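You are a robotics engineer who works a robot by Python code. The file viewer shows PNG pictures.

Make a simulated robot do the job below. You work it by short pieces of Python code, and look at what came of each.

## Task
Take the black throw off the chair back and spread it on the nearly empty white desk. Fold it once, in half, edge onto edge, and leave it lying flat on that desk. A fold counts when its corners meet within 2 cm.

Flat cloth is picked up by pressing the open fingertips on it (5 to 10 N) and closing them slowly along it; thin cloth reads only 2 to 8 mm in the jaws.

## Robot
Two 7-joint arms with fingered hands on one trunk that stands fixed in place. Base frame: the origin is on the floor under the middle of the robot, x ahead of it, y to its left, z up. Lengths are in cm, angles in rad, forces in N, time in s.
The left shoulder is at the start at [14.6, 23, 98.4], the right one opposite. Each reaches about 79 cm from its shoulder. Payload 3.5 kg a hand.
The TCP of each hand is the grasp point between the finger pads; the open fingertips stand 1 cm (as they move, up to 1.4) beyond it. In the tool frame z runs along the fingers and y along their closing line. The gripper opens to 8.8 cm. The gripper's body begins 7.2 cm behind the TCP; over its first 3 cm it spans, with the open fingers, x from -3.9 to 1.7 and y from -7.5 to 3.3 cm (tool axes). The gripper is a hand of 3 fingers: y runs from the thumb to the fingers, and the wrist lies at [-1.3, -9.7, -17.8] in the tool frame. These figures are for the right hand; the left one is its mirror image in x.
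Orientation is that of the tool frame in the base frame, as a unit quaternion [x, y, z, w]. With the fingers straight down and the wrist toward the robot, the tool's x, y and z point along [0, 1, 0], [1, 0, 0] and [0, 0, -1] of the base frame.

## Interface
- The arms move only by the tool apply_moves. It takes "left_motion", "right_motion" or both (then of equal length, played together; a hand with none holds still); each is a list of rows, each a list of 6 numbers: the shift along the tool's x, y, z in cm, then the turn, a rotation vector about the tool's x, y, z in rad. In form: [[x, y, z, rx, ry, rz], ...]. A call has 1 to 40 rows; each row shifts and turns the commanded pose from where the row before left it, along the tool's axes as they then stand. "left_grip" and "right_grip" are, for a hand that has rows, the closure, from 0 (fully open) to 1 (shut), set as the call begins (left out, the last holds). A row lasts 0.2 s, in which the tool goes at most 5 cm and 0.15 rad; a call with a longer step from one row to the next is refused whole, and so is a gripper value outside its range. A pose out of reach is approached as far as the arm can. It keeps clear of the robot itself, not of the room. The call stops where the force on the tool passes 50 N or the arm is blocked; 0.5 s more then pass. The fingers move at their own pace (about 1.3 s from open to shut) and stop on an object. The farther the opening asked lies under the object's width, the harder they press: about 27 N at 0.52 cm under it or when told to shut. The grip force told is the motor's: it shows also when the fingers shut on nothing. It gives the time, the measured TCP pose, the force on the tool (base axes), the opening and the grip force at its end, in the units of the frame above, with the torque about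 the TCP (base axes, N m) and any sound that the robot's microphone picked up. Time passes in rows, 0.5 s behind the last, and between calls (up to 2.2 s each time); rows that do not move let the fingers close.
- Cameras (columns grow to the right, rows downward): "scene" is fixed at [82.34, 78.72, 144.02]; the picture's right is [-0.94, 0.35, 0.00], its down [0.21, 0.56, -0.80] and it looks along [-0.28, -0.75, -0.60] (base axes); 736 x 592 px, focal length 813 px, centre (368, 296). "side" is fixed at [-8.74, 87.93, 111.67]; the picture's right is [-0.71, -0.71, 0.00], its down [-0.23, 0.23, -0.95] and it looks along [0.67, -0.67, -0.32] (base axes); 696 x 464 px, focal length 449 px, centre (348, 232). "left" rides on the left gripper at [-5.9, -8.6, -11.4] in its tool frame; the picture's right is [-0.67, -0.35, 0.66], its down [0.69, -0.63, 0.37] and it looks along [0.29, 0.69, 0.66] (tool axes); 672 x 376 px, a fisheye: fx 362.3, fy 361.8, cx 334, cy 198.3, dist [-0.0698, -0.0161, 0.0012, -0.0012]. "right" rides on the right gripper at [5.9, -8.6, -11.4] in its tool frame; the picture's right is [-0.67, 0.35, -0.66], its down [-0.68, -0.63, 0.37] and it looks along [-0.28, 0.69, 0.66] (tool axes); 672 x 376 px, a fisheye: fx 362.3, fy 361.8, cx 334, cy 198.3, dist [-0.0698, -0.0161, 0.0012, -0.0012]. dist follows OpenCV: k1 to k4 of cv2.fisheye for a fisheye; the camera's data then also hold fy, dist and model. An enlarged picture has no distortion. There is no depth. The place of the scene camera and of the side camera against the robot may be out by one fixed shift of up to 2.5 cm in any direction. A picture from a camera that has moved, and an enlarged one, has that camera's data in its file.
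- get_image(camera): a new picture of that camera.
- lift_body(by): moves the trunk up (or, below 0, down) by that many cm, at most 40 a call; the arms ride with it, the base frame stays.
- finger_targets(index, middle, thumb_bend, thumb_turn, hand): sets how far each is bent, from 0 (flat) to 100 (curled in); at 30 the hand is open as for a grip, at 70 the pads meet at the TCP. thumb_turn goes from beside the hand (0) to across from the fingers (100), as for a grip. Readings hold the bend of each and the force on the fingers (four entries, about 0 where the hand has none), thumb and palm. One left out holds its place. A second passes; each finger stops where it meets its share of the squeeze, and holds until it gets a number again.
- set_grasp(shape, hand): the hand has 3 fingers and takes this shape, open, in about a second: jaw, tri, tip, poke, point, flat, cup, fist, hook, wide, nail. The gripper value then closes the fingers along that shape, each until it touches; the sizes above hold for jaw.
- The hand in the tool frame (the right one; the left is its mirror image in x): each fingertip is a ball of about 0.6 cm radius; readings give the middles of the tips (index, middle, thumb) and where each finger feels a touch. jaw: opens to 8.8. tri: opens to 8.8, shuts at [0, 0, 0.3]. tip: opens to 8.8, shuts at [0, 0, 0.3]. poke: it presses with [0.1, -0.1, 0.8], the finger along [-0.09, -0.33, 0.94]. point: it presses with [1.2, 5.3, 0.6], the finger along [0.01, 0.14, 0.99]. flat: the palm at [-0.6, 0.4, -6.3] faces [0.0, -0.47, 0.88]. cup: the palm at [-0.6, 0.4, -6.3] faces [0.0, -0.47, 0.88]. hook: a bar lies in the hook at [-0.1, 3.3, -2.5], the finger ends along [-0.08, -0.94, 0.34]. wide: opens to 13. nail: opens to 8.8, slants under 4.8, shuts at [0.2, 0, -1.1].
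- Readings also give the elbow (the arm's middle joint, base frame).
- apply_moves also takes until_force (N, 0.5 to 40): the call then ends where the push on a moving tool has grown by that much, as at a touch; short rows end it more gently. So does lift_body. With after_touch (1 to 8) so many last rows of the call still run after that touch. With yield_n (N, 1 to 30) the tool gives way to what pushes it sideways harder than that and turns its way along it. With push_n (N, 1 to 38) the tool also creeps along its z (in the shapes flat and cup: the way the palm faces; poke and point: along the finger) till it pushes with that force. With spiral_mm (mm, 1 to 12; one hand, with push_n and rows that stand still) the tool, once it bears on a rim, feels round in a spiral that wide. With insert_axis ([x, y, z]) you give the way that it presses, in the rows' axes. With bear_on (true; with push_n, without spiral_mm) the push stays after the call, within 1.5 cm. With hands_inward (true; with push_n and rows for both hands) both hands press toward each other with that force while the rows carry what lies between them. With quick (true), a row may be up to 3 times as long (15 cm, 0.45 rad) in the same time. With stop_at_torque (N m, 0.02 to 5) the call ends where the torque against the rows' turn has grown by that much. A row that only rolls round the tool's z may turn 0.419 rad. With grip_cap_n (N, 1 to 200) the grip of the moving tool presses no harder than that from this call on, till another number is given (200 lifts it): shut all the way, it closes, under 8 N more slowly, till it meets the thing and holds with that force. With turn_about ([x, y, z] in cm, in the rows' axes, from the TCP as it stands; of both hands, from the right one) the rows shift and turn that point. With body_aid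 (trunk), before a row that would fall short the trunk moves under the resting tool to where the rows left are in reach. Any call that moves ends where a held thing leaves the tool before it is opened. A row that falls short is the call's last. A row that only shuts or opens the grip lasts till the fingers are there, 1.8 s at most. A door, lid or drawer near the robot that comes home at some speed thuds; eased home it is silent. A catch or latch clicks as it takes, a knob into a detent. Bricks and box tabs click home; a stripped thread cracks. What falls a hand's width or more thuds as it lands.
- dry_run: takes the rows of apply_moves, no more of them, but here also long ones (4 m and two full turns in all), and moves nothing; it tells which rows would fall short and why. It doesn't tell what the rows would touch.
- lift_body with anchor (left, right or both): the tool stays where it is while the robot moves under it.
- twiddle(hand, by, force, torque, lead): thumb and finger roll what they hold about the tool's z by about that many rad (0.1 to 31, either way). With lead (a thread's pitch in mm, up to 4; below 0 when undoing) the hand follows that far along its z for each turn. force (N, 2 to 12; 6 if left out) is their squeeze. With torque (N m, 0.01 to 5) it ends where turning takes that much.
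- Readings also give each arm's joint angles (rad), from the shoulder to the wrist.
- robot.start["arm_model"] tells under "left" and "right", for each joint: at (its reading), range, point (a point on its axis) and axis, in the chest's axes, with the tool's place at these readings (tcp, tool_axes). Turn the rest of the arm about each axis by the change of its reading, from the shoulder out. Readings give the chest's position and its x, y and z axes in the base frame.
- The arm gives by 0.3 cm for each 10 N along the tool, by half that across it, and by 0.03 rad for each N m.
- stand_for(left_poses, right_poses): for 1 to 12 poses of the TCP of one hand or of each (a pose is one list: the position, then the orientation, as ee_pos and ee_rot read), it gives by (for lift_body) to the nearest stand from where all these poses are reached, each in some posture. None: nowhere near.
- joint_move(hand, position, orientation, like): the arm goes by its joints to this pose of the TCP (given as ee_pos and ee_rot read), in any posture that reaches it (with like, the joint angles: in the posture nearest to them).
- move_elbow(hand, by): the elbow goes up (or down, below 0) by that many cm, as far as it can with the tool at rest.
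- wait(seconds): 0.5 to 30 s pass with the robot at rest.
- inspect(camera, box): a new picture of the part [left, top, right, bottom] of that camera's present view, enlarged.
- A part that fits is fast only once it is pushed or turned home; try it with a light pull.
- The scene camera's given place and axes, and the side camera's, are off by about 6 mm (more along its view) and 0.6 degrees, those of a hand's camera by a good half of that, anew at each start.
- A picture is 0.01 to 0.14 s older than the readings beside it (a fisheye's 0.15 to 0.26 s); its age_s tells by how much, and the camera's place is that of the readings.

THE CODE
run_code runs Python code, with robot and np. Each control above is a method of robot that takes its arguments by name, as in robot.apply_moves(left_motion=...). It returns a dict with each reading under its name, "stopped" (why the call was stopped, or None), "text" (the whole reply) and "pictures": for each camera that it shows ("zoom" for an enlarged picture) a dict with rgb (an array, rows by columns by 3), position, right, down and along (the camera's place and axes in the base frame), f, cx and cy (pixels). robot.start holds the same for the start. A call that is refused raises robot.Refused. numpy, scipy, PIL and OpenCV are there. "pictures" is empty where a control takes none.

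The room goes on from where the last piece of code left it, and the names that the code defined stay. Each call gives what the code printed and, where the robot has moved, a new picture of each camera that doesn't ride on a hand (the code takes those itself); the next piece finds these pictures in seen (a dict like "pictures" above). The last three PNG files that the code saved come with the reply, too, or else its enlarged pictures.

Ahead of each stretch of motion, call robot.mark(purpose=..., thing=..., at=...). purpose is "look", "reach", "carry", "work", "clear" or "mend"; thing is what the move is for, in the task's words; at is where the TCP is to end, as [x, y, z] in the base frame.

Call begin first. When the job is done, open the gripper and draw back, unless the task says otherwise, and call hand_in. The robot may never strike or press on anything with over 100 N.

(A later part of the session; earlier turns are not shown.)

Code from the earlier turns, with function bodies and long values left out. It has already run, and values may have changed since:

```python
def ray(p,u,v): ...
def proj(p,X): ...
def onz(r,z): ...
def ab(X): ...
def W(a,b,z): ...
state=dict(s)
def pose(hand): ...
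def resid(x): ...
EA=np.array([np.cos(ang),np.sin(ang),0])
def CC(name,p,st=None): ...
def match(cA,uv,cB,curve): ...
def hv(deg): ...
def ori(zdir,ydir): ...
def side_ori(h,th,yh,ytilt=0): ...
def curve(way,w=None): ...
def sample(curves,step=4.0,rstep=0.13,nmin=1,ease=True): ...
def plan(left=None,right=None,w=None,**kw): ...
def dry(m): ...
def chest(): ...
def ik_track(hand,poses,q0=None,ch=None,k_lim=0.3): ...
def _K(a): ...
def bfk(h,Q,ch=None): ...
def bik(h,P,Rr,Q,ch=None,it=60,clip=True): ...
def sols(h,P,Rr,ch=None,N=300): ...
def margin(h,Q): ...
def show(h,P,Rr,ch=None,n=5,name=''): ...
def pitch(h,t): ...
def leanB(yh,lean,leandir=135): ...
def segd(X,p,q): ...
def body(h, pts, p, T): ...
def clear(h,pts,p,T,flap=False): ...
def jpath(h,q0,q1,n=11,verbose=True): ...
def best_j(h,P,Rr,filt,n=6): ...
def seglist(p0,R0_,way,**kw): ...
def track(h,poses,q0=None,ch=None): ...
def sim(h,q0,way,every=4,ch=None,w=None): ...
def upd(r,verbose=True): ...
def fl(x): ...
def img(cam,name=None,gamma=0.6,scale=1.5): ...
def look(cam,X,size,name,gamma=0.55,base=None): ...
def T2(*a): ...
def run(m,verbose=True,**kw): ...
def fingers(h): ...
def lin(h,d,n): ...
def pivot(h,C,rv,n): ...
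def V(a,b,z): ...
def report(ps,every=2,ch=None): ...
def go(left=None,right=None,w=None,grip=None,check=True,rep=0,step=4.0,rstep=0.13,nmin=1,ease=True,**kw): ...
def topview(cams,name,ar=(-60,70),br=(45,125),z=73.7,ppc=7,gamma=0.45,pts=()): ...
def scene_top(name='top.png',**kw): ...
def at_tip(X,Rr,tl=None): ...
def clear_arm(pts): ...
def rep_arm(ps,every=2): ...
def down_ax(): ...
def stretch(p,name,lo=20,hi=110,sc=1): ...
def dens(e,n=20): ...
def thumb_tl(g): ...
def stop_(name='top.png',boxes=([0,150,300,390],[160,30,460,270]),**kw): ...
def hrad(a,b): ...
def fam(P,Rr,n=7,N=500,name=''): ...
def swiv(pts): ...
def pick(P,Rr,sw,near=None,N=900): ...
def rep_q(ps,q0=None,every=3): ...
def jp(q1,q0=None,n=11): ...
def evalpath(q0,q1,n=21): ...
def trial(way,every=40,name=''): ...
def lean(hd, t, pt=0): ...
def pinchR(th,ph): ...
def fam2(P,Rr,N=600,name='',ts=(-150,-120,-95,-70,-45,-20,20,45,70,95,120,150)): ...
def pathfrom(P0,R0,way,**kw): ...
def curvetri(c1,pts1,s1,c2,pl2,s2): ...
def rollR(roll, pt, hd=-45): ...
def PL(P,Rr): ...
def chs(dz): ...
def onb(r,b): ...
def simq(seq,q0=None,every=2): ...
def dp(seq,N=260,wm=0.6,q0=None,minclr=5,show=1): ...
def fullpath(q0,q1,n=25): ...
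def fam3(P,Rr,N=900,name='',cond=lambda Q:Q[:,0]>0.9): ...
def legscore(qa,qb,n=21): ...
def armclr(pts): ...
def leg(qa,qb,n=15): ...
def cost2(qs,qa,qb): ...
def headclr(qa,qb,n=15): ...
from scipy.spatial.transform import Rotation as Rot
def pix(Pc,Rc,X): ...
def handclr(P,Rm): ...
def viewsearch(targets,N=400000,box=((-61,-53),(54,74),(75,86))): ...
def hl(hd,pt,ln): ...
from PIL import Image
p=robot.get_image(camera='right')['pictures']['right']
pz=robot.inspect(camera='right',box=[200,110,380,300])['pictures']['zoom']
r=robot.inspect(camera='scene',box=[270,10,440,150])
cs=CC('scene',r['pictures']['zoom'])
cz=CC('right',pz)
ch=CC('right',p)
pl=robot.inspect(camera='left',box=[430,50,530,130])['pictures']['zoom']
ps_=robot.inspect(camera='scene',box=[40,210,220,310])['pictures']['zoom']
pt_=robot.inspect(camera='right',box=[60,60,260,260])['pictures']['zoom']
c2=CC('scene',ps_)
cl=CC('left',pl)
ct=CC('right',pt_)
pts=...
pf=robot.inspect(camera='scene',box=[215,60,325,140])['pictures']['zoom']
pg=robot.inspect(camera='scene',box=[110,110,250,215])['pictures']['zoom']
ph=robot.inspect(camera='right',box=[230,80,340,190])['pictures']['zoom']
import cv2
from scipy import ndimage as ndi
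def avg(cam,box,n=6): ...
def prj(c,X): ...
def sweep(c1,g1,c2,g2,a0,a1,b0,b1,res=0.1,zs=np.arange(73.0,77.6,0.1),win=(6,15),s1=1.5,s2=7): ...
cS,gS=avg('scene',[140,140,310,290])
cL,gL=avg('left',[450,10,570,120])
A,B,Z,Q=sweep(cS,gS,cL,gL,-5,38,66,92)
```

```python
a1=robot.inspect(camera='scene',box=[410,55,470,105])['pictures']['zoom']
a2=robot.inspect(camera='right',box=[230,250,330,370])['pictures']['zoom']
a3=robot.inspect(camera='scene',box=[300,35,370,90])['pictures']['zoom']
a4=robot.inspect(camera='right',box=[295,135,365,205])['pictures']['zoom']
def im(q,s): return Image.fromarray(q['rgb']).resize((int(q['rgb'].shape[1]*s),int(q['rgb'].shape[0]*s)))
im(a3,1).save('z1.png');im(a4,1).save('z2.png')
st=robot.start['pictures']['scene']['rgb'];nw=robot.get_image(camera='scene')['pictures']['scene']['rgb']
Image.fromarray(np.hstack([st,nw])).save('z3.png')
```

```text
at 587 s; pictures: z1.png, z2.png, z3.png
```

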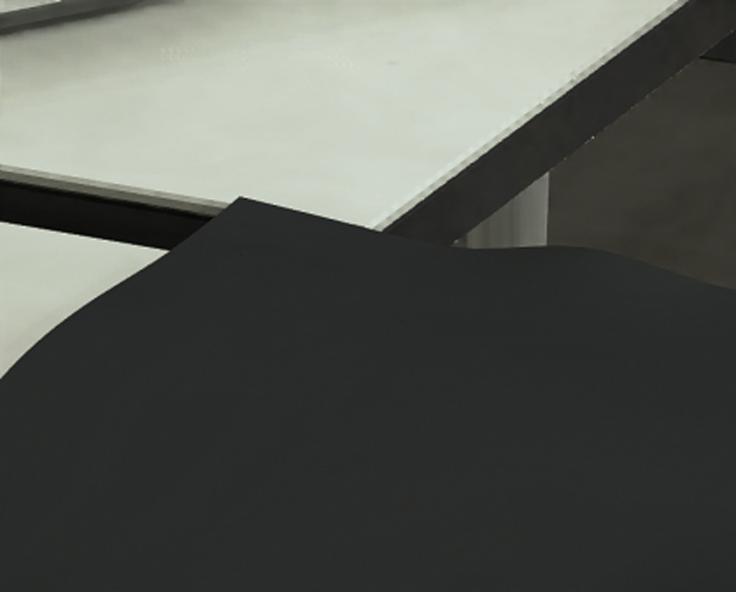

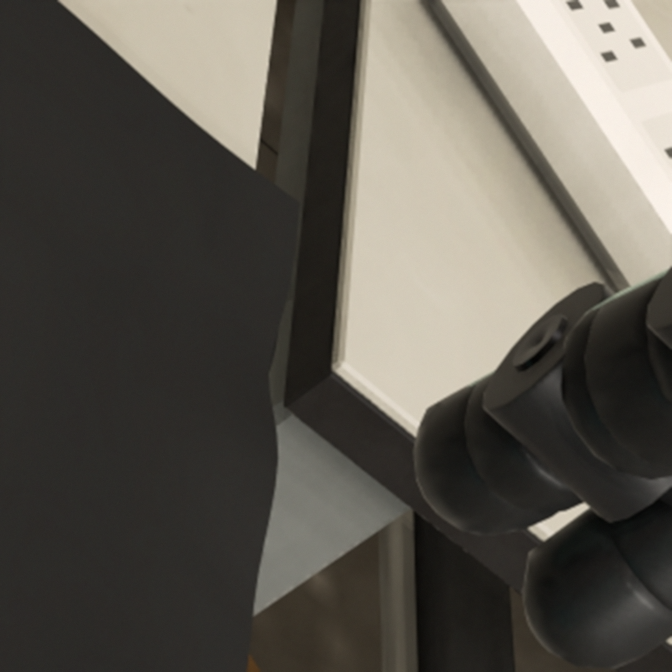

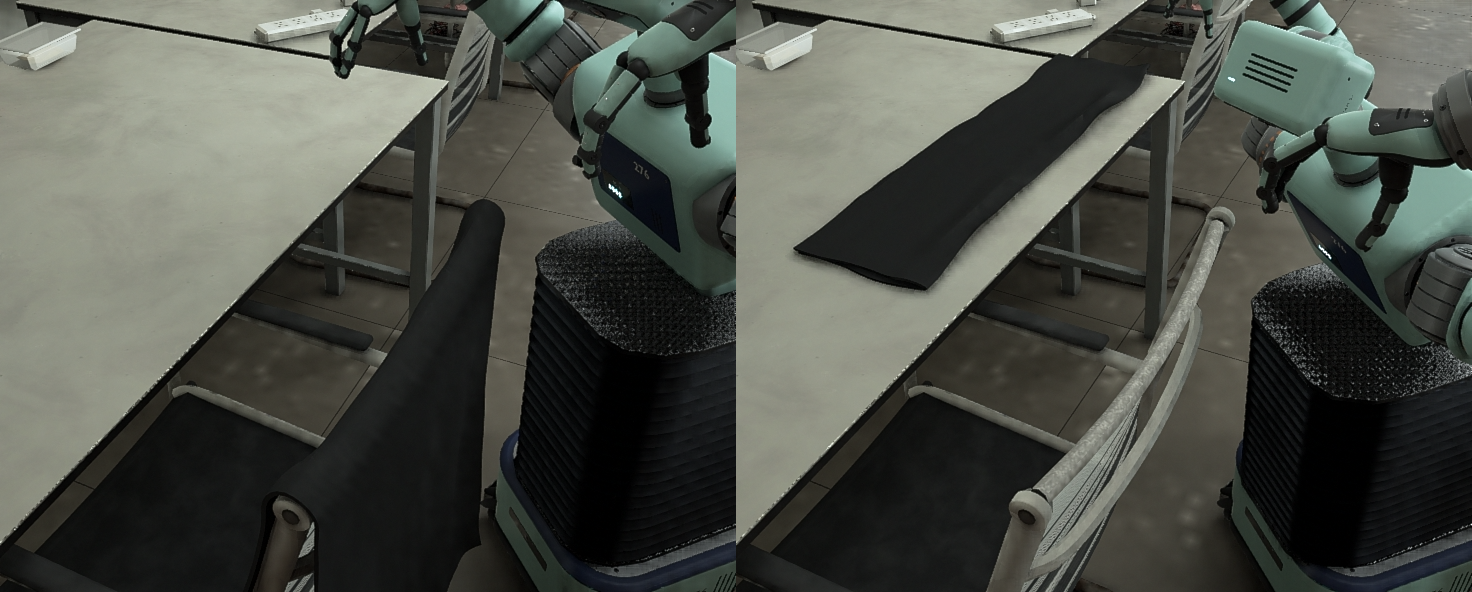

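```python
c3=CC('scene',a3);c4=CC('right',a4);c1=CC('scene',a1);c2_=CC('right',a2)
print('C',T2(ray(c3,239,197),ray(c4,298,203)))
print('desk edge hand',[ab(onz(ray(c4,*uv),73.35)) for uv in [(256,166),(266,85),(277,2)]])
print('desk edge scene',[ab(onz(ray(c3,*uv),73.35)) for uv in [(168,251),(80,236),(2,222)]])
# second desk corner: scene from two edge lines
def X2(p1,p2,p3,p4):
    l1=np.cross([*p1,1],[*p2,1]);l2=np.cross([*p3,1],[*p4,1]);x=np.cross(l1,l2);return x[:2]/x[2]
k=X2((0,176),(228,213),(384,232),(688,0));print(k,'desk2 corner',T2(ray(c3,*k),ray(c4,333,371)))
im(a1,1).save('z1.png');im(a2,1).save('z2.png')
```

```text
C (array([-52. ,  91.4,  74.8]), [0.17, 0.17])
desk edge hand [array([-51.6,  93.7,  73.4]), array([-51.6,  97. ,  73.4]), array([-51.6, 100.7,  73.4])]
desk edge scene [array([-52.2,  93.4,  73.4]), array([-52.2,  95.7,  73.4]), array([-52.2,  97.7,  73.4])]
[377.175 237.208] desk2 corner (array([-54.6,  89.4,  73.3]), [0.15, 0.15])
at 587 s; pictures: z1.png, z2.png
```

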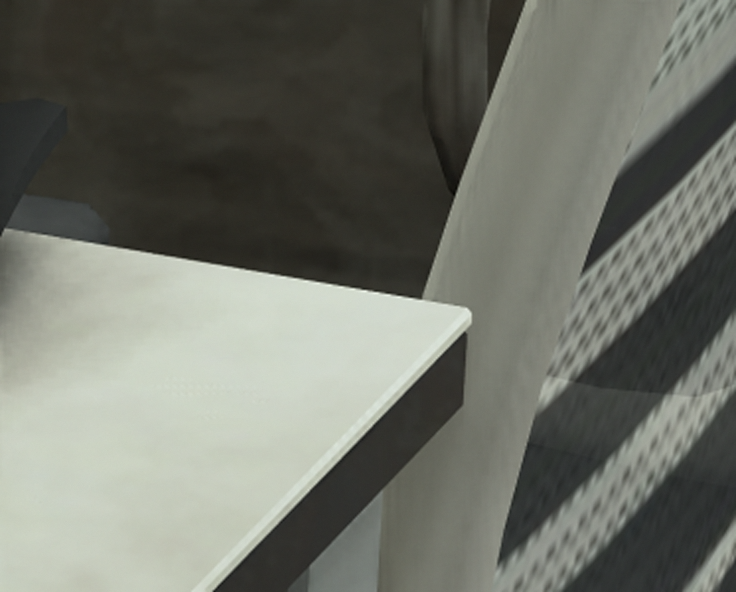

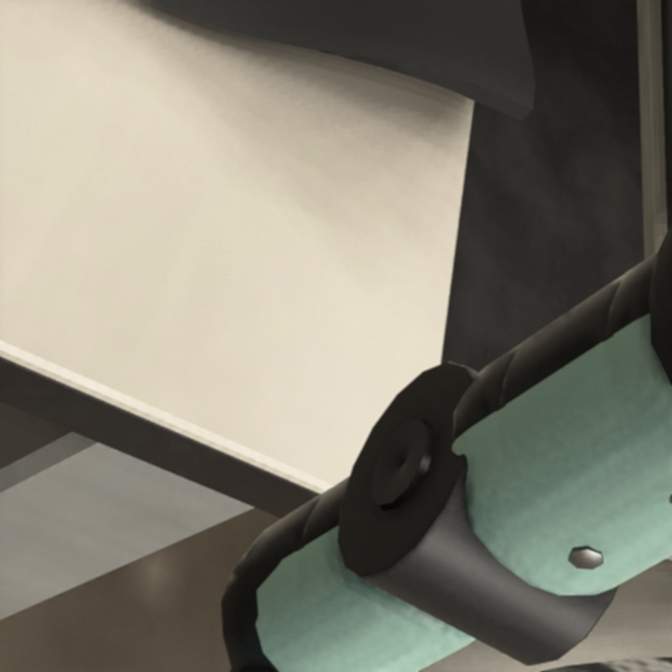

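```python
q0=np.array(state['right_joint angles'])
for a_,hd in [(5,-45),(15,-45),(25,-45),(15,-20),(25,-20),(25,0),(25,-70)]:
    Rr=hl(hd,0,0)
    cand=[(W((a_-40)/2,72,88),hl((hd-58)/2,6,0)),(W(a_-2,79,81),Rr),(W(a_,79.5,75),Rr),(W(a_+3.5,79.5,75),Rr)]
    m,ps=plan(right=cand,step=4,rstep=0.12)
    print('==',a_,hd,len(m['right_motion']),robot.dry_run(**m)['text'].split('\n')[0][:330])
    rep_q(ps,q0,6)
```

```text
== 5 -45 21 every row is in reach
5 [-27.7  65.6  89.3] el [-36.  31.  90.] sw111 [-0.83  0.94  1.87  1.97  1.92 -1.76  1.12] e0.0 desk 24.5 chair 40.4
11 [-10.1  75.3  86.6] el [-30.  45.  95.] sw93 [-0.96  1.48  1.78  1.84  1.82 -1.69  1.45] e0.0 desk 20.5 chair 38.8
17 [ 4.  79.3 77.5] el [-21.  53.  96.] sw79 [-1.07  1.88  1.63  1.67  1.66 -1.47  1.59] e0.0 desk 16.3 chair 27.0
20 [ 8.5 79.5 75. ] el [-17.  55.  95.] sw77 [-1.09  2.02  1.6   1.62  1.61 -1.45  1.68] e0.0 desk 13.8 chair 22.0
== 15 -45 24 every row is in reach
5 [-27.4  64.3  89.4] el [-36.  30.  90.] sw111 [-0.85  0.91  1.9   2.02  1.94 -1.76  1.15] e0.0 desk 25.3 chair 40.4
11 [-10.   73.   87.7] el [-31.  44.  96.] sw92 [-1.03  1.43  1.86  1.93  1.84 -1.73  1.54] e0.0 desk 21.9 chair 38.9
17 [10.1 78.3 83. ] el [-16.  55.  95.] sw88 [-1.12  2.06  1.9   1.59  1.74 -1.79  1.75] e0.0 desk 16.9 chair 24.4
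23 [18.5 79.5 75. ] el [-9. 57. 93.] sw81 [-1.13  2.32  1.73  1.4   1.61 -1.59  1.78] e0.0 desk 13.8 chair 13.8
== 25 -45 27 right hand would fall short: row 27 (row 27: joint 2 at its end (1 is at the shoulder); short by 2.4 cm and 0.0 rad; another posture of the arm reaches the last pose; with body_aid the robot looks for a place from which the rows are in reach)
5 [-27.1  63.3  89.6] el [-36.  29.  90.] sw111 [-0.86  0.88  1.91  2.06  1.95 -1.77  1.17] e0.0 desk 25.9 chair 40.4
11 [-9.6 71.2 88.2] el [-31.  42.  97.] sw90 [-1.08  1.39  1.93  2.02  1.86 -1.75  1.62] e0.0 desk 23.1 chair 38.9
17 [12.  76.9 85.3] el [-14.  56.  95.] sw92 [-1.15  2.12  2.02  1.6   1.77 -1.96  1.88] e0.0 desk 16.6 chair 24.2
23 [24.  79.3 77.4] el [-3. 57. 92.] sw90 [-1.15  2.52  1.92  1.21  1.59 -1.76  1.77] e0.5 desk 13.2 chair 12.0
26 [28.5 79.5 75. ] el [-1. 57. 92.] sw86 [-1.11  2.57  1.8   1.03  1.57 -1.66  1.75] e6.2 desk 13.3 chair 8.9
== 15 -20 24 every row is in reach
5 [-27.4  64.3  89.4] el [-36.  30.  89.] sw115 [-0.8   0.91  1.9   1.99  1.98 -1.77  1.02] e0.0 desk 24.7 chair 40.5
11 [-10.   73.   87.7] el [-32.  43.  94.] sw99 [-0.85  1.4   1.76  1.9   1.88 -1.64  1.21] e0.0 desk 20.2 chair 39.2
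17 [10.1 78.3 83. ] el [-18.  54.  96.] sw85 [-0.91  1.97  1.64  1.59  1.8  -1.44  1.18] e0.0 desk 17.7 chair 26.0
23 [18.5 79.5 75. ] el [-11.  57.  95.] sw76 [-1.02  2.22  1.55  1.43  1.67 -1.19  1.18] e0.0 desk 13.8 chair 15.5
== 25 -20 27 every row is in reach
5 [-27.1  63.3  89.6] el [-37.  29.  89.] sw114 [-0.81  0.88  1.91  2.04  1.99 -1.77  1.06] e0.0 desk 25.5 chair 40.5
11 [-9.6 71.2 88.2] el [-32.  42.  94.] sw97 [-0.92  1.36  1.83  1.99  1.88 -1.67  1.33] e0.0 desk 21.6 chair 39.3
17 [12.  76.9 85.3] el [-17.  55.  96.] sw88 [-0.98  2.02  1.81  1.62  1.78 -1.61  1.39] e0.0 desk 17.7 chair 25.4
23 [24.  79.3 77.4] el [-6. 57. 93.] sw84 [-1.1   2.39  1.77  1.27  1.67 -1.36  1.21] e0.0 desk 14.5 chair 13.3
26 [28.5 79.5 75. ] el [-2. 57. 92.] sw84 [-1.11  2.55  1.76  1.11  1.62 -1.32  1.2 ] e0.0 desk 13.1 chair 9.6
== 25 0 27 every row is in reach
5 [-27.1  63.3  89.6] el [-37.  30.  88.] sw117 [-0.78  0.88  1.92  2.01  2.02 -1.77  0.97] e0.0 desk 25.1 chair 40.5
11 [-9.6 71.2 88.2] el [-32.  42.  92.] sw102 [-0.8   1.35  1.77  1.96  1.93 -1.63  1.11] e0.0 desk 20.2 chair 39.5
17 [12.  76.9 85.3] el [-18.  54.  96.] sw88 [-0.83  1.97  1.63  1.59  1.88 -1.4   0.99] e0.0 desk 18.0 chair 25.3
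23 [24.  79.3 77.4] el [-7. 57. 94.] sw78 [-1.    2.35  1.59  1.21  1.91 -1.12  0.65] e0.0 desk 15.6 chair 14.5
26 [28.5 79.5 75. ] el [-3. 57. 93.] sw77 [-1.03  2.51  1.59  1.06  1.89 -1.07  0.64] e0.0 desk 13.8 chair 10.7
== 25 -70 27 right hand would fall short: row 22, 23, 24, 25, 26, 27 (row 22: joint 2 at its end (1 is at the shoulder); short by 0.4 cm and 0.0 rad; another posture of the arm reaches the last pose; with body_aid the robot looks for a place from which the rows are in reach)
5 [-27.1  63.3  89.6] el [-36.  29.  91.] sw107 [-0.91  0.88  1.91  2.08  1.92 -1.77  1.29] e0.0 desk 26.3 chair 40.3
11 [-9.6 71.2 88.2] el [-30.  44.  98.] sw88 [-1.15  1.45  1.98  2.01  1.89 -1.94  1.92] e0.0 desk 23.3 chair 38.6
17 [12.  76.9 85.3] el [-11.  57.  95.] sw93 [-1.13  2.24  2.03  1.5   1.91 -2.35  2.37] e0.0 desk 15.9 chair 23.1
23 [24.  79.3 77.4] el [-1. 57. 92.] sw90 [-1.1   2.57  1.88  1.02  1.7  -2.1   2.26] e5.9 desk 13.7 chair 11.5
26 [28.5 79.5 75. ] el [-1. 57. 93.] sw84 [-1.04  2.57  1.72  0.88  1.72 -1.97  2.24] e13.7 desk 14.3 chair 9.0
at 587 s; pictures: scene, side
```

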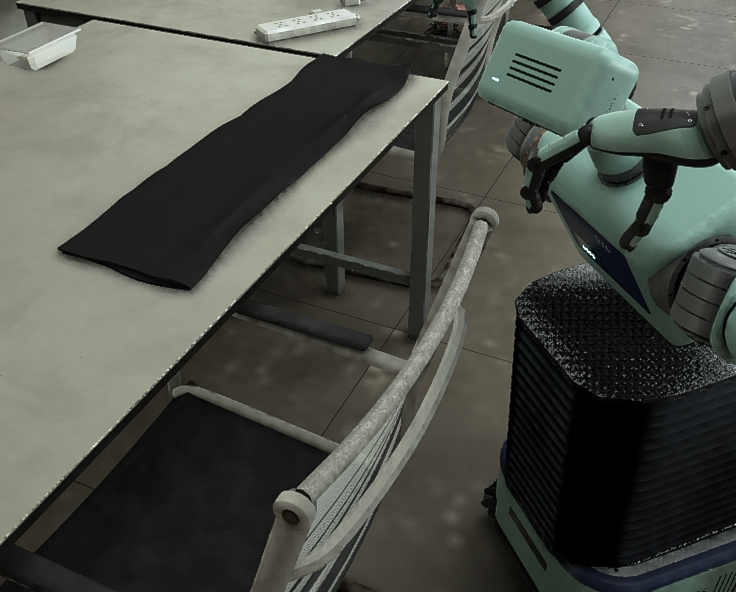

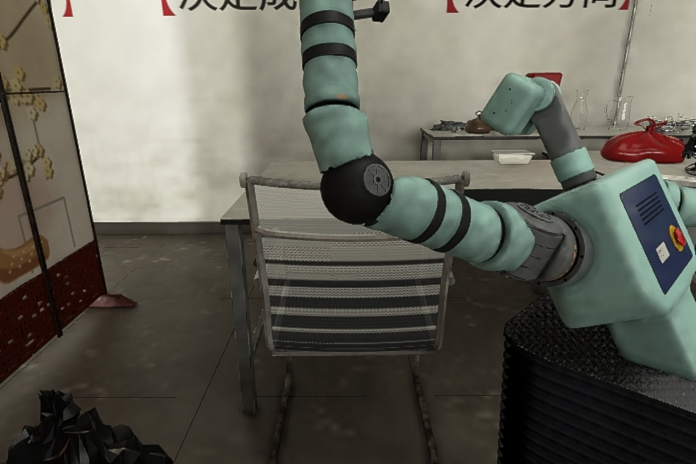

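```python
Rr=hl(-12,1,0)
cand=[(W(-10,70.5,88),hl(-34,6,0)),(W(18.5,79,82),hl(-14,2,0)),(W(23,80,76.4),Rr)]
m,ps=plan(right=cand+[(W(23,80,74.8),Rr),(W(26.5,80,74.8),Rr)],step=4,rstep=0.12)
t=robot.dry_run(**m)['text'].split('\n')[0];print(t);rep_q(ps,q0,4)
if t.startswith('every'):
    robot.mark(purpose='reach',thing='folded black throw',at=[float(x) for x in W(23,80,74.8)])
    r=go(right=cand,step=4,rstep=0.12,w=None)
    fingers('right')
    if r and not r['stopped'] and ab(state['right_elbow'])[2]>84:
        r=run({'right_motion':lin('right',[0,0,-2.2],9)},until_force=5.5)
        fingers('right')
    r3=robot.inspect(camera='scene',box=[30,210,130,290])
    stretch(r3['pictures']['zoom'],'z1.png',10,90,1.0)
    r4=robot.inspect(camera='scene',box=[40,140,260,310])
    stretch(r4['pictures']['zoom'],'z2.png',10,90,1.3)
```

```text
every row is in reach
3 [-31.4  60.6  89.7] el [-37.  27.  87.] sw120 [-0.78  0.78  1.95  2.    2.03 -1.8   0.93] e0.0 desk 26.6 chair 40.5
7 [-20.2  66.1  89. ] el [-36.  34.  90.] sw109 [-0.82  1.04  1.87  2.05  1.99 -1.72  1.1 ] e0.0 desk 23.6 chair 40.3
11 [-7.3 71.5 87.7] el [-31.  44.  94.] sw98 [-0.85  1.41  1.78  1.96  1.91 -1.63  1.2 ] e0.0 desk 20.3 chair 39.2
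15 [ 7.1 76.1 85.6] el [-22.  52.  96.] sw89 [-0.88  1.84  1.69  1.73  1.82 -1.49  1.2 ] e0.0 desk 18.2 chair 28.8
19 [18.5 79.  82. ] el [-12.  56.  96.] sw83 [-0.94  2.18  1.65  1.41  1.79 -1.31  1.03] e0.0 desk 17.1 chair 20.0
23 [23.7 80.  74.8] el [-7. 57. 94.] sw77 [-1.06  2.36  1.6   1.27  1.71 -1.12  0.99] e0.0 desk 13.4 chair 12.5
24 [26.5 80.  74.8] el [-4. 57. 93.] sw77 [-1.05  2.45  1.6   1.17  1.71 -1.13  0.99] e0.0 desk 13.4 chair 11.0
stopped: None t 592.2
left [ 58.7  10.8 111.7] F [0.7, 0.5, -0.5] w 6.29 gf 0.0 q [ 2.44  1.72 -0.67  1.44  2.86 -2.2   0.76] elb [ 54.9 -14.9  99.6]
right [22.9 80.1 76.1] F [0.5, -0.4, -0.5] w 8.58 gf 0.0 q [-0.89  2.32  1.42  1.3   1.78 -1.1   0.97] elb [-8.2 56.5 95.4]
["right joints allow a turn about the tool's z of: [0.873, -1.047]"]
right tips [array([26., 84., 76.]), array([24.8, 84.8, 75.9]), array([20.2, 75.9, 76. ])] ff [0.0, 0.0, 0.1, 0.0, 0.0, 0.0] bend [31.0, 30.0, 33.0, 97.0]
stopped: stopped in row 9 (right hand): the force on the tool changed by as much as was asked; the commanded pose now lies on the row's line, as far along as the tool got t 594.6
left [ 58.6  10.7 111.6] F [-0.5, 0.7, 0.6] w 6.29 gf 0.0 q [ 2.42  1.72 -0.67  1.45  2.85 -2.19  0.75] elb [ 55.2 -14.6  99.8]
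right [22.9 80.1 74.5] F [0.8, -0.5, 4.7] w 8.55 gf 0.1 q [-0.86  2.33  1.31  1.31  1.78 -1.02  0.97] elb [-7.9 56.3 95.8]
["right joints allow a turn about the tool's z of: [0.873, -1.047]", "stopped in row 9 (right hand): the force on the tool changed by as much as was asked; the commanded pose now lies on the row's line, as far along as the tool got"]
right tips [array([26. , 84. , 74.4]), array([24.8, 84.8, 74.3]), array([20.2, 75.9, 74.3])] ff [0.0, 0.0, 0.1, 0.1, 0.1, 0.1] bend [31.0, 30.0, 30.0, 97.0]
at 595 s; pictures: scene, side, z1.png, z2.png
```

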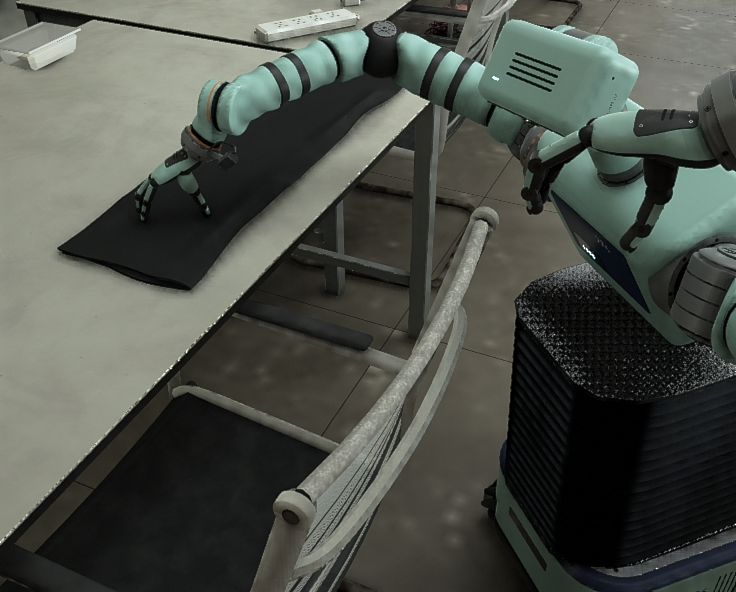

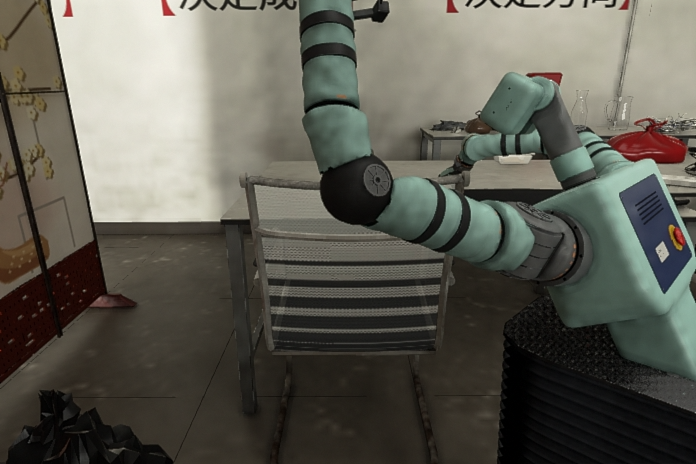

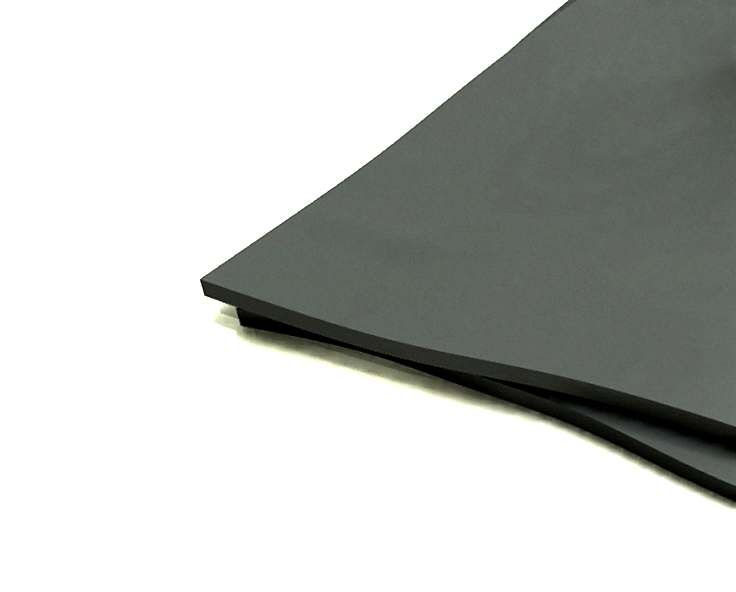

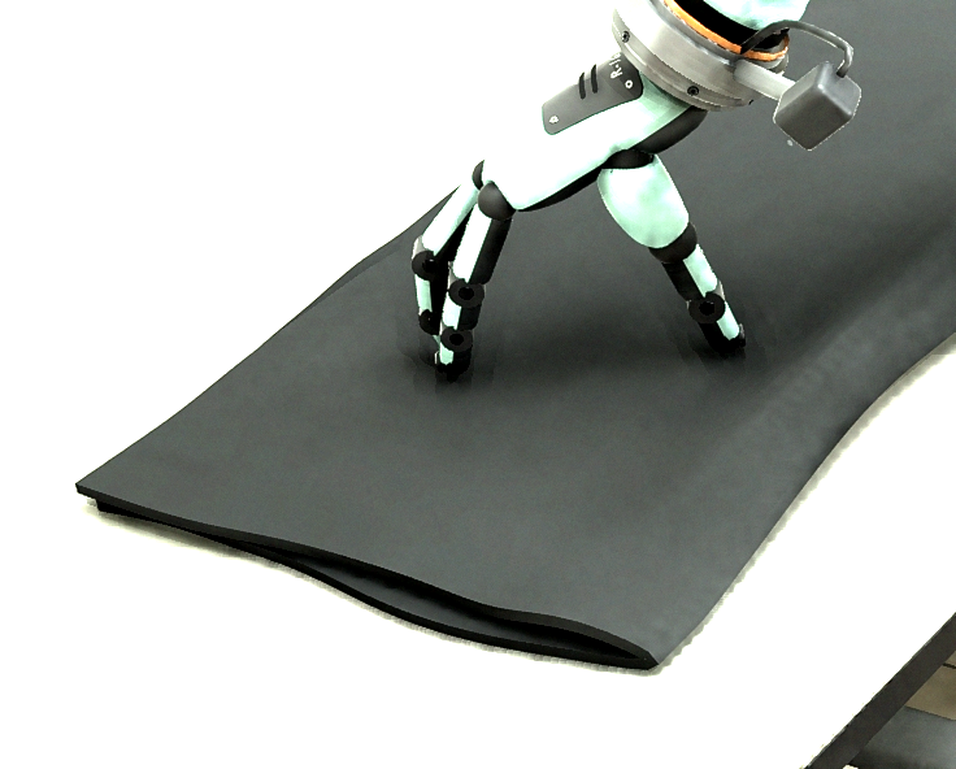

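```python
robot.mark(purpose='work',thing='folded black throw',at=[float(x) for x in W(26.2,80.1,74.5)])
r=run({'right_motion':lin('right',1.6*EA,5)},push_n=6)
fingers('right')
r3=robot.inspect(camera='scene',box=[30,210,130,290])
stretch(r3['pictures']['zoom'],'z1.png',10,90,1.0)
r4=robot.inspect(camera='scene',box=[40,140,260,310])
stretch(r4['pictures']['zoom'],'z2.png',10,90,1.3)
```

```text
stopped: None t 596.1
left [ 58.6  10.7 111.6] F [0.6, 0.3, 0.3] w 6.29 gf 0.0 q [ 2.42  1.72 -0.67  1.45  2.85 -2.19  0.75] elb [ 55.2 -14.6  99.8]
right [24.5 80.2 74.5] F [-2.1, -2.5, 5.9] w 7.98 gf 0.0 q [-0.86  2.38  1.31  1.26  1.78 -1.02  0.98] elb [-6.2 56.9 95.7]
["right joints allow a turn about the tool's z of: [0.698, -0.873]"]
right tips [array([27.6, 84.1, 74.4]), array([26.4, 85. , 74.3]), array([21.7, 75.9, 74.4])] ff [0.0, 0.0, 0.0, 0.0, 0.0, 0.0] bend [31.0, 30.0, 36.0, 98.0]
at 597 s; pictures: scene, side, z1.png, z2.png
```

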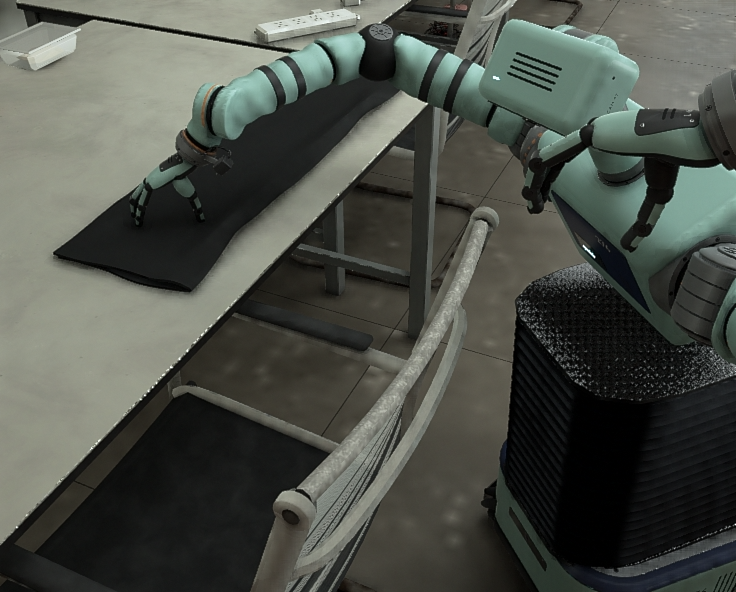

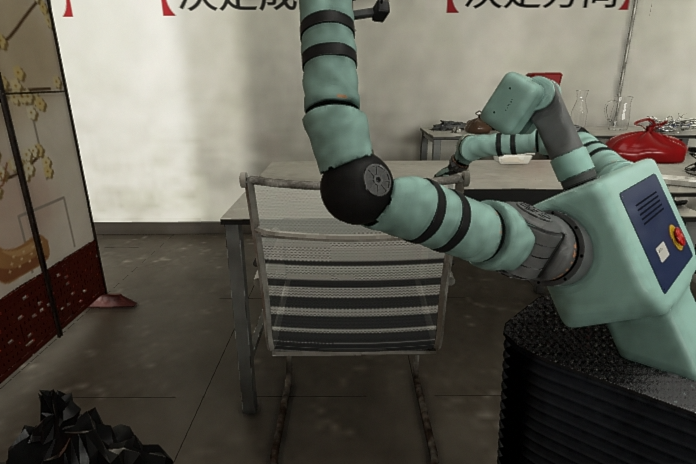

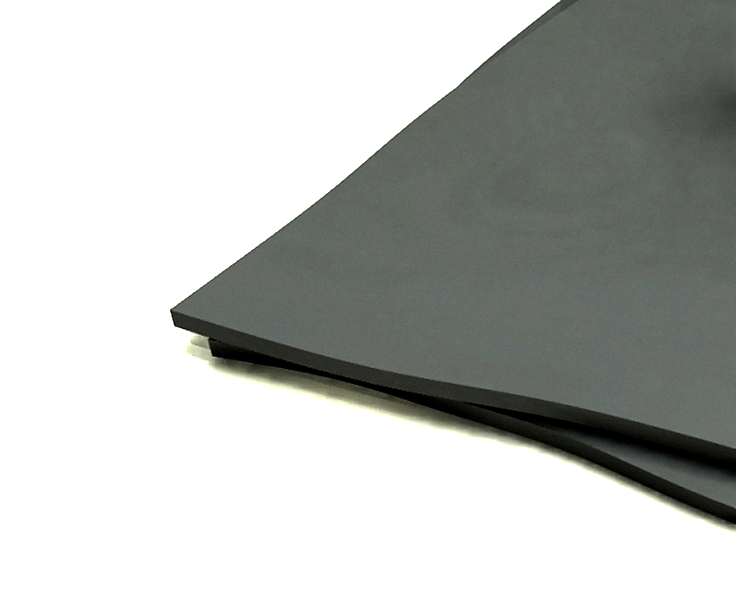

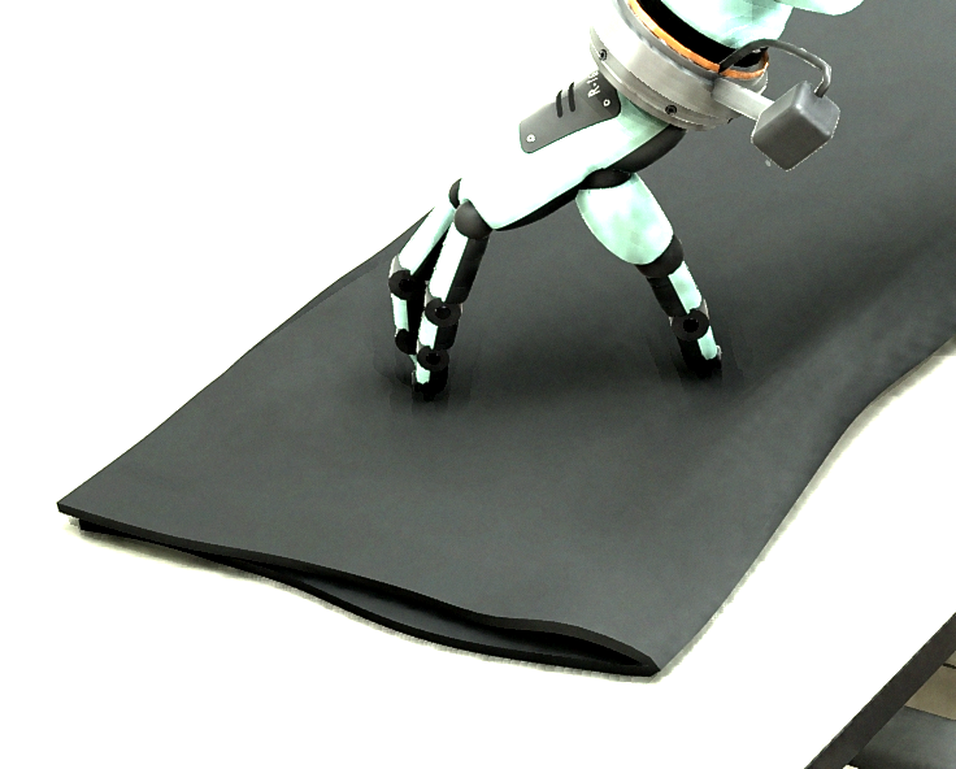

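```python
c4=CC('scene',r4['pictures']['zoom'])
print('D',ab(onz(ray(c4,56/1.3,502/1.3),74.4)),'was',ab(onz(ray(c4,75/1.3,484/1.3),74.4)))
print('tip',ab(onz(ray(c4,660/1.3,672/1.3),73.8)),'was',ab(onz(ray(c4,657/1.3,665/1.3),73.8)))
r5=robot.inspect(camera='scene',box=[270,10,440,150])
stretch(r5['pictures']['zoom'],'z1.png',15,90,1.3)
cS2,gS2=avg('scene',[140,140,310,290],3)
Image.fromarray(np.clip((gS2-20)/30*255,0,255).astype(np.uint8)).save('z2.png')
pl2=robot.inspect(camera='left',box=[430,10,570,130])['pictures']['zoom']
stretch(pl2,'z3.png',5,120,1.4)
```

```text
D [39.1 91.4 74.4] was [37.9 91.6 74.4]
tip [38.1 66.6 73.8] was [37.8 67.  73.8]
at 601 s; pictures: z1.png, z2.png, z3.png
```

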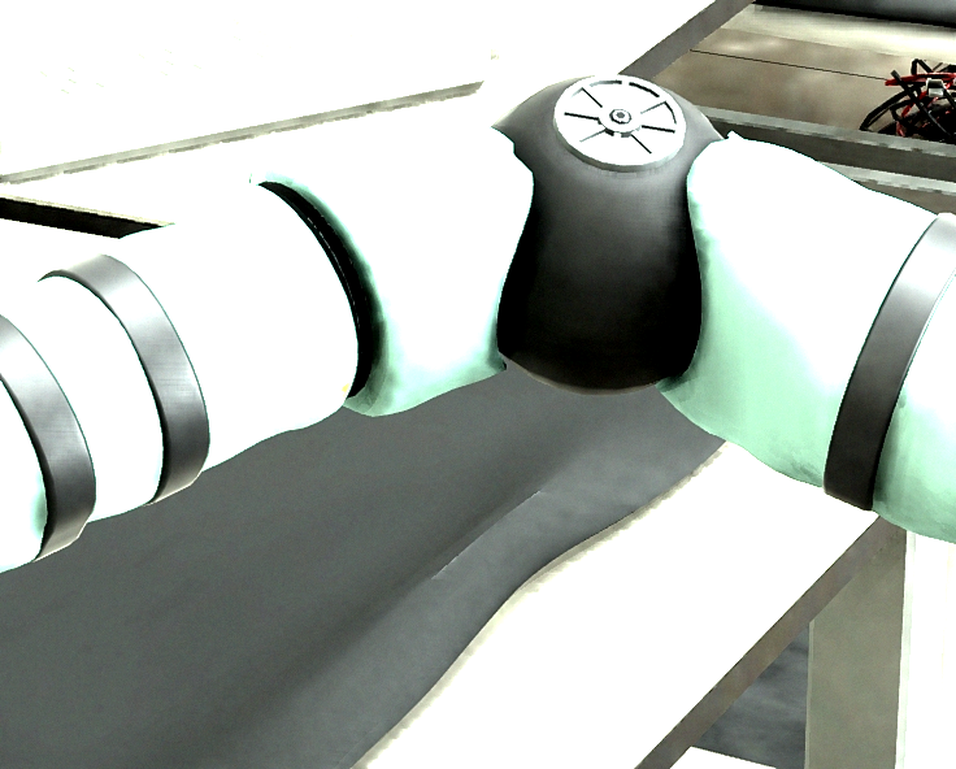

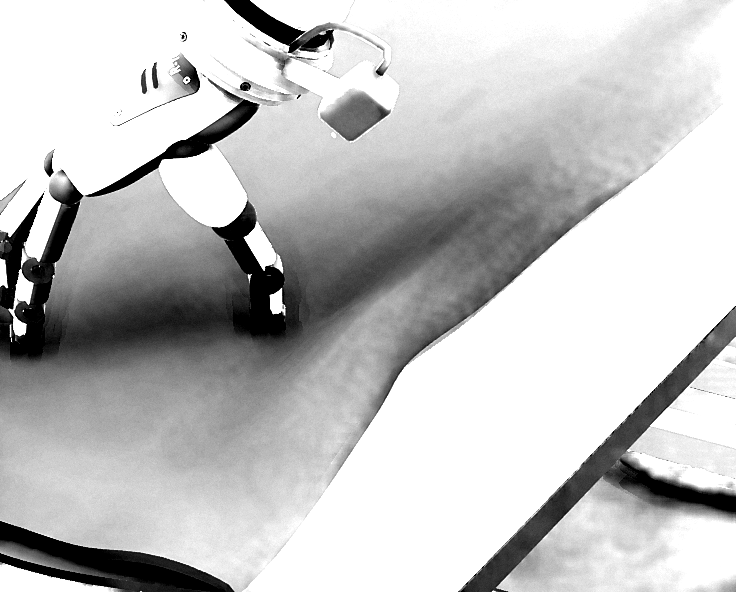

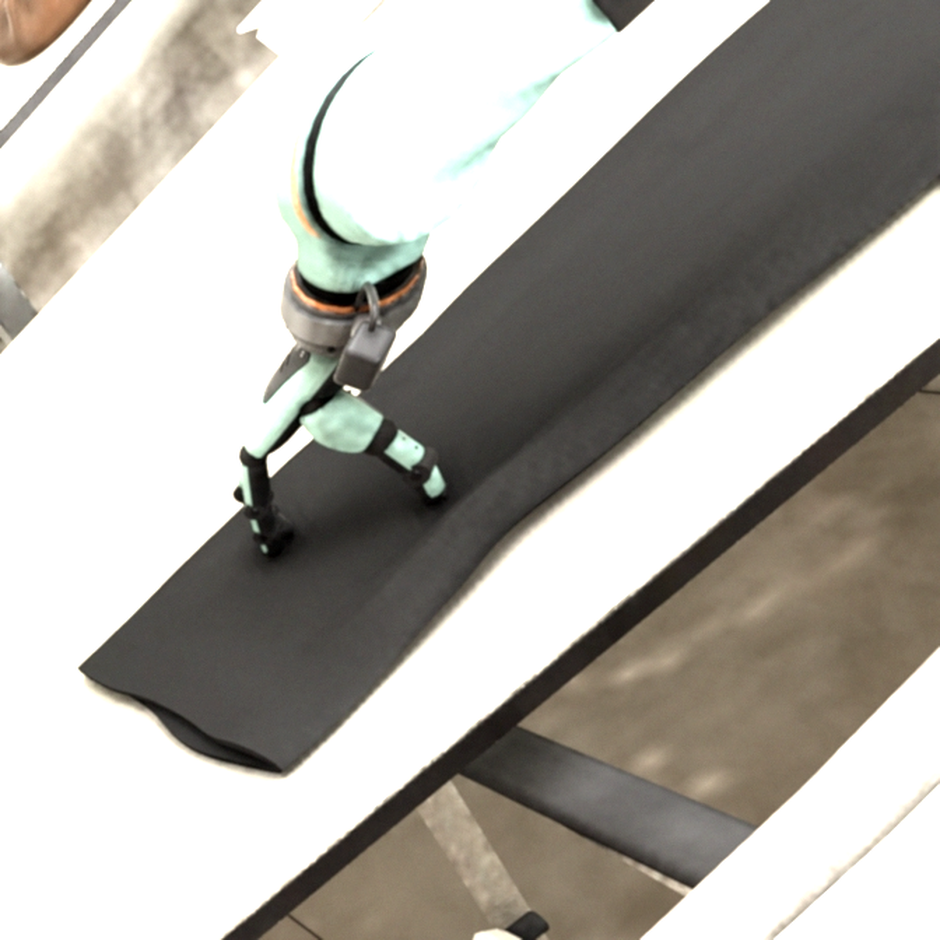

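```python
r6=robot.inspect(camera='side',box=[636,160,696,215])
stretch(r6['pictures']['zoom'],'z1.png',10,140,1.3)
c6=CC('side',r6['pictures']['zoom'])
for X in [(-52,91.4,74.8),(-51,68,76.1),(-49,91.4,74.8),(-48,68,76.1),(-51.5,59.7,73.4)]: print(X,np.array(proj(c6,W(*X)))*1.3)
# texture shift of the top layer between the earlier and the present scene pictures
def flat(c,g,a0,a1,b0,b1,z=74.3,res=0.1):
    A,B=np.meshgrid(np.arange(a0,a1,res),np.arange(b0,b1,res));X=np.stack([(A+B)/2**.5,(A-B)/2**.5,np.full_like(A,z)],-1)
    u,v=prj(c,X);w=cv2.remap(np.log(np.minimum(g,70)+5),u.astype(np.float32),v.astype(np.float32),cv2.INTER_LINEAR,borderMode=cv2.BORDER_REPLICATE)
    return (ndi.gaussian_filter(w,1.5)-ndi.gaussian_filter(w,8)).astype(np.float32)
print(r['text'][:900])
```

```text
(-52, 91.4, 74.8) [344.352 305.616]
(-51, 68, 76.1) [832.127 446.238]
(-49, 91.4, 74.8) [254.197 305.887]
(-48, 68, 76.1) [727.542 446.555]
(-51.5, 59.7, 73.4) [1046.762  619.551]
time_s: 596.1
left_ee_pos: [48.98, 33.92, 111.61]
left_ee_rot: [0.903, 0.403, 0.052, 0.137]
left_ft_force: [0.6, 0.3, 0.3]
left_torque: [-0.01, 0.03, 0.0]
left_grip_width: 6.29
left_grip_force: 0.0
left_shape: jaw
left_bend: [42.0, 42.0, 42.0, 99.0]
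left_finger forces: [0.0, 0.1, 0.0, 0.1, 0.0, 0.0]
left_fingertips: [[-0.52, 3.74, 0.39], [1.04, 3.65, 0.35], [-0.02, -3.78, 0.31]]
left_joint angles: [2.423, 1.723, -0.668, 1.449, 2.852, -2.19, 0.749]
left_elbow: [28.65, 49.36, 99.81]
right_ee_pos: [74.04, -39.31, 74.53]
right_ee_rot: [0.778, 0.628, 0.003, 0.009]
right_ft_force: [-2.1, -2.5, 5.9]
right_torque: [-0.05, -0.02, 0.01]
right_grip_width: 7.98
right_grip_force: 0.0
right_shape: jaw
right_bend: [31.0, 30.0, 36.0, 98.0]
right_finger forces: [0.0, 0.0, 0.0, 0.0, 0.0, 0.0]
right_fingertips: [[0.5, 4.98, 0.17], [-0.97, 5.04, 0.29], [0.03, -5.09, 0.07]]
right_joint angles: [-0.862, 2.381
at 603 s; pictures: z1.png
```

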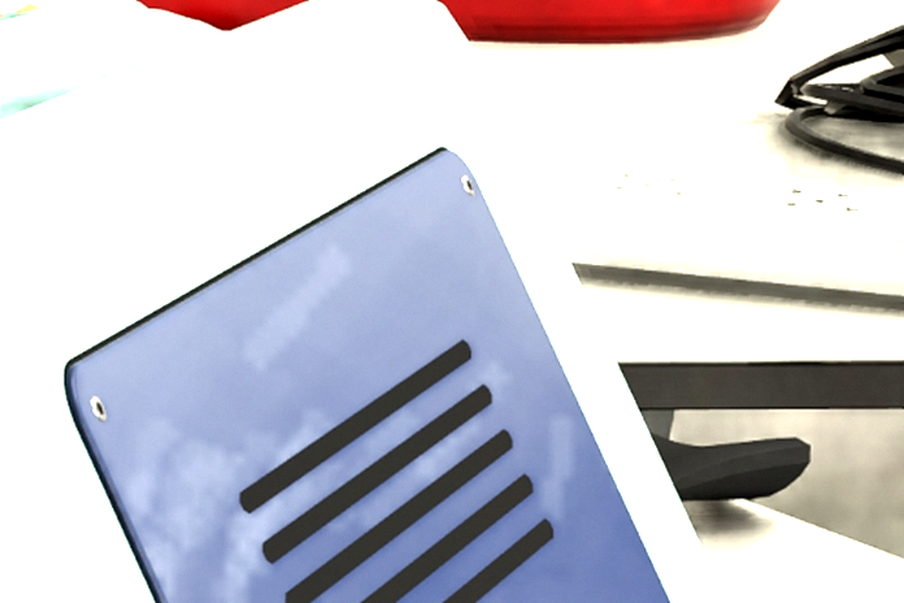

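```python
P0,R0=pose('right')
Rn=Rot.from_rotvec([0,0,np.radians(-3.5)])*R0*Rot.from_rotvec([np.radians(0.0),0,0])
m,ps=plan(right=[(P0+2.1*EA,Rn)],step=0.35,rstep=0.02,ease=False)
print(len(m['right_motion']),robot.dry_run(**m)['text'].split('\n')[0]);rep_q(ps,None,3)
robot.mark(purpose='work',thing='folded black throw',at=[float(x) for x in P0+2.1*EA])
r=run(m,push_n=6.5)
fingers('right')
r3=robot.inspect(camera='scene',box=[30,210,130,290])
stretch(r3['pictures']['zoom'],'z1.png',10,90,1.0)
r4=robot.inspect(camera='scene',box=[40,140,260,310])
stretch(r4['pictures']['zoom'],'z2.png',10,90,1.3)
r6=robot.inspect(camera='side',box=[636,160,696,215])
stretch(r6['pictures']['zoom'],'z3.png',10,140,1.3)
```

```text
7 every row is in reach
2 [25.4 80.2 74.5] el [-5. 57. 96.] sw67 [-0.87  2.44  1.3   1.2   1.79 -1.02  1.01] e0.0 desk 13.1 chair 11.4
5 [26.3 80.2 74.5] el [-4. 57. 96.] sw66 [-0.87  2.47  1.3   1.18  1.78 -1.04  1.04] e0.0 desk 13.1 chair 10.8
6 [26.6 80.2 74.5] el [-3. 57. 96.] sw66 [-0.87  2.48  1.29  1.16  1.78 -1.04  1.06] e0.0 desk 13.1 chair 10.7
stopped: None t 606.8
left [ 58.6  10.7 111.6] F [0.0, 0.5, -0.2] w 6.29 gf 0.1 q [ 2.42  1.72 -0.67  1.45  2.85 -2.19  0.75] elb [ 55.2 -14.6  99.8]
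right [26.4 80.1 74.5] F [-0.8, -3.9, 5.5] w 7.53 gf 0.1 q [-0.85  2.46  1.28  1.2   1.78 -1.04  1.07] elb [-3.8 56.4 95.8]
["right joints allow a turn about the tool's z of: [0.349, -0.873]"]
right tips [array([29.3, 84.2, 74.4]), array([28.1, 84.9, 74.3]), array([24.1, 76. , 74.4])] ff [0.0, 0.0, 0.1, 0.1, 0.0, 0.0] bend [31.0, 30.0, 38.0, 98.0]
at 608 s; pictures: scene, side, z1.png, z2.png, z3.png
```

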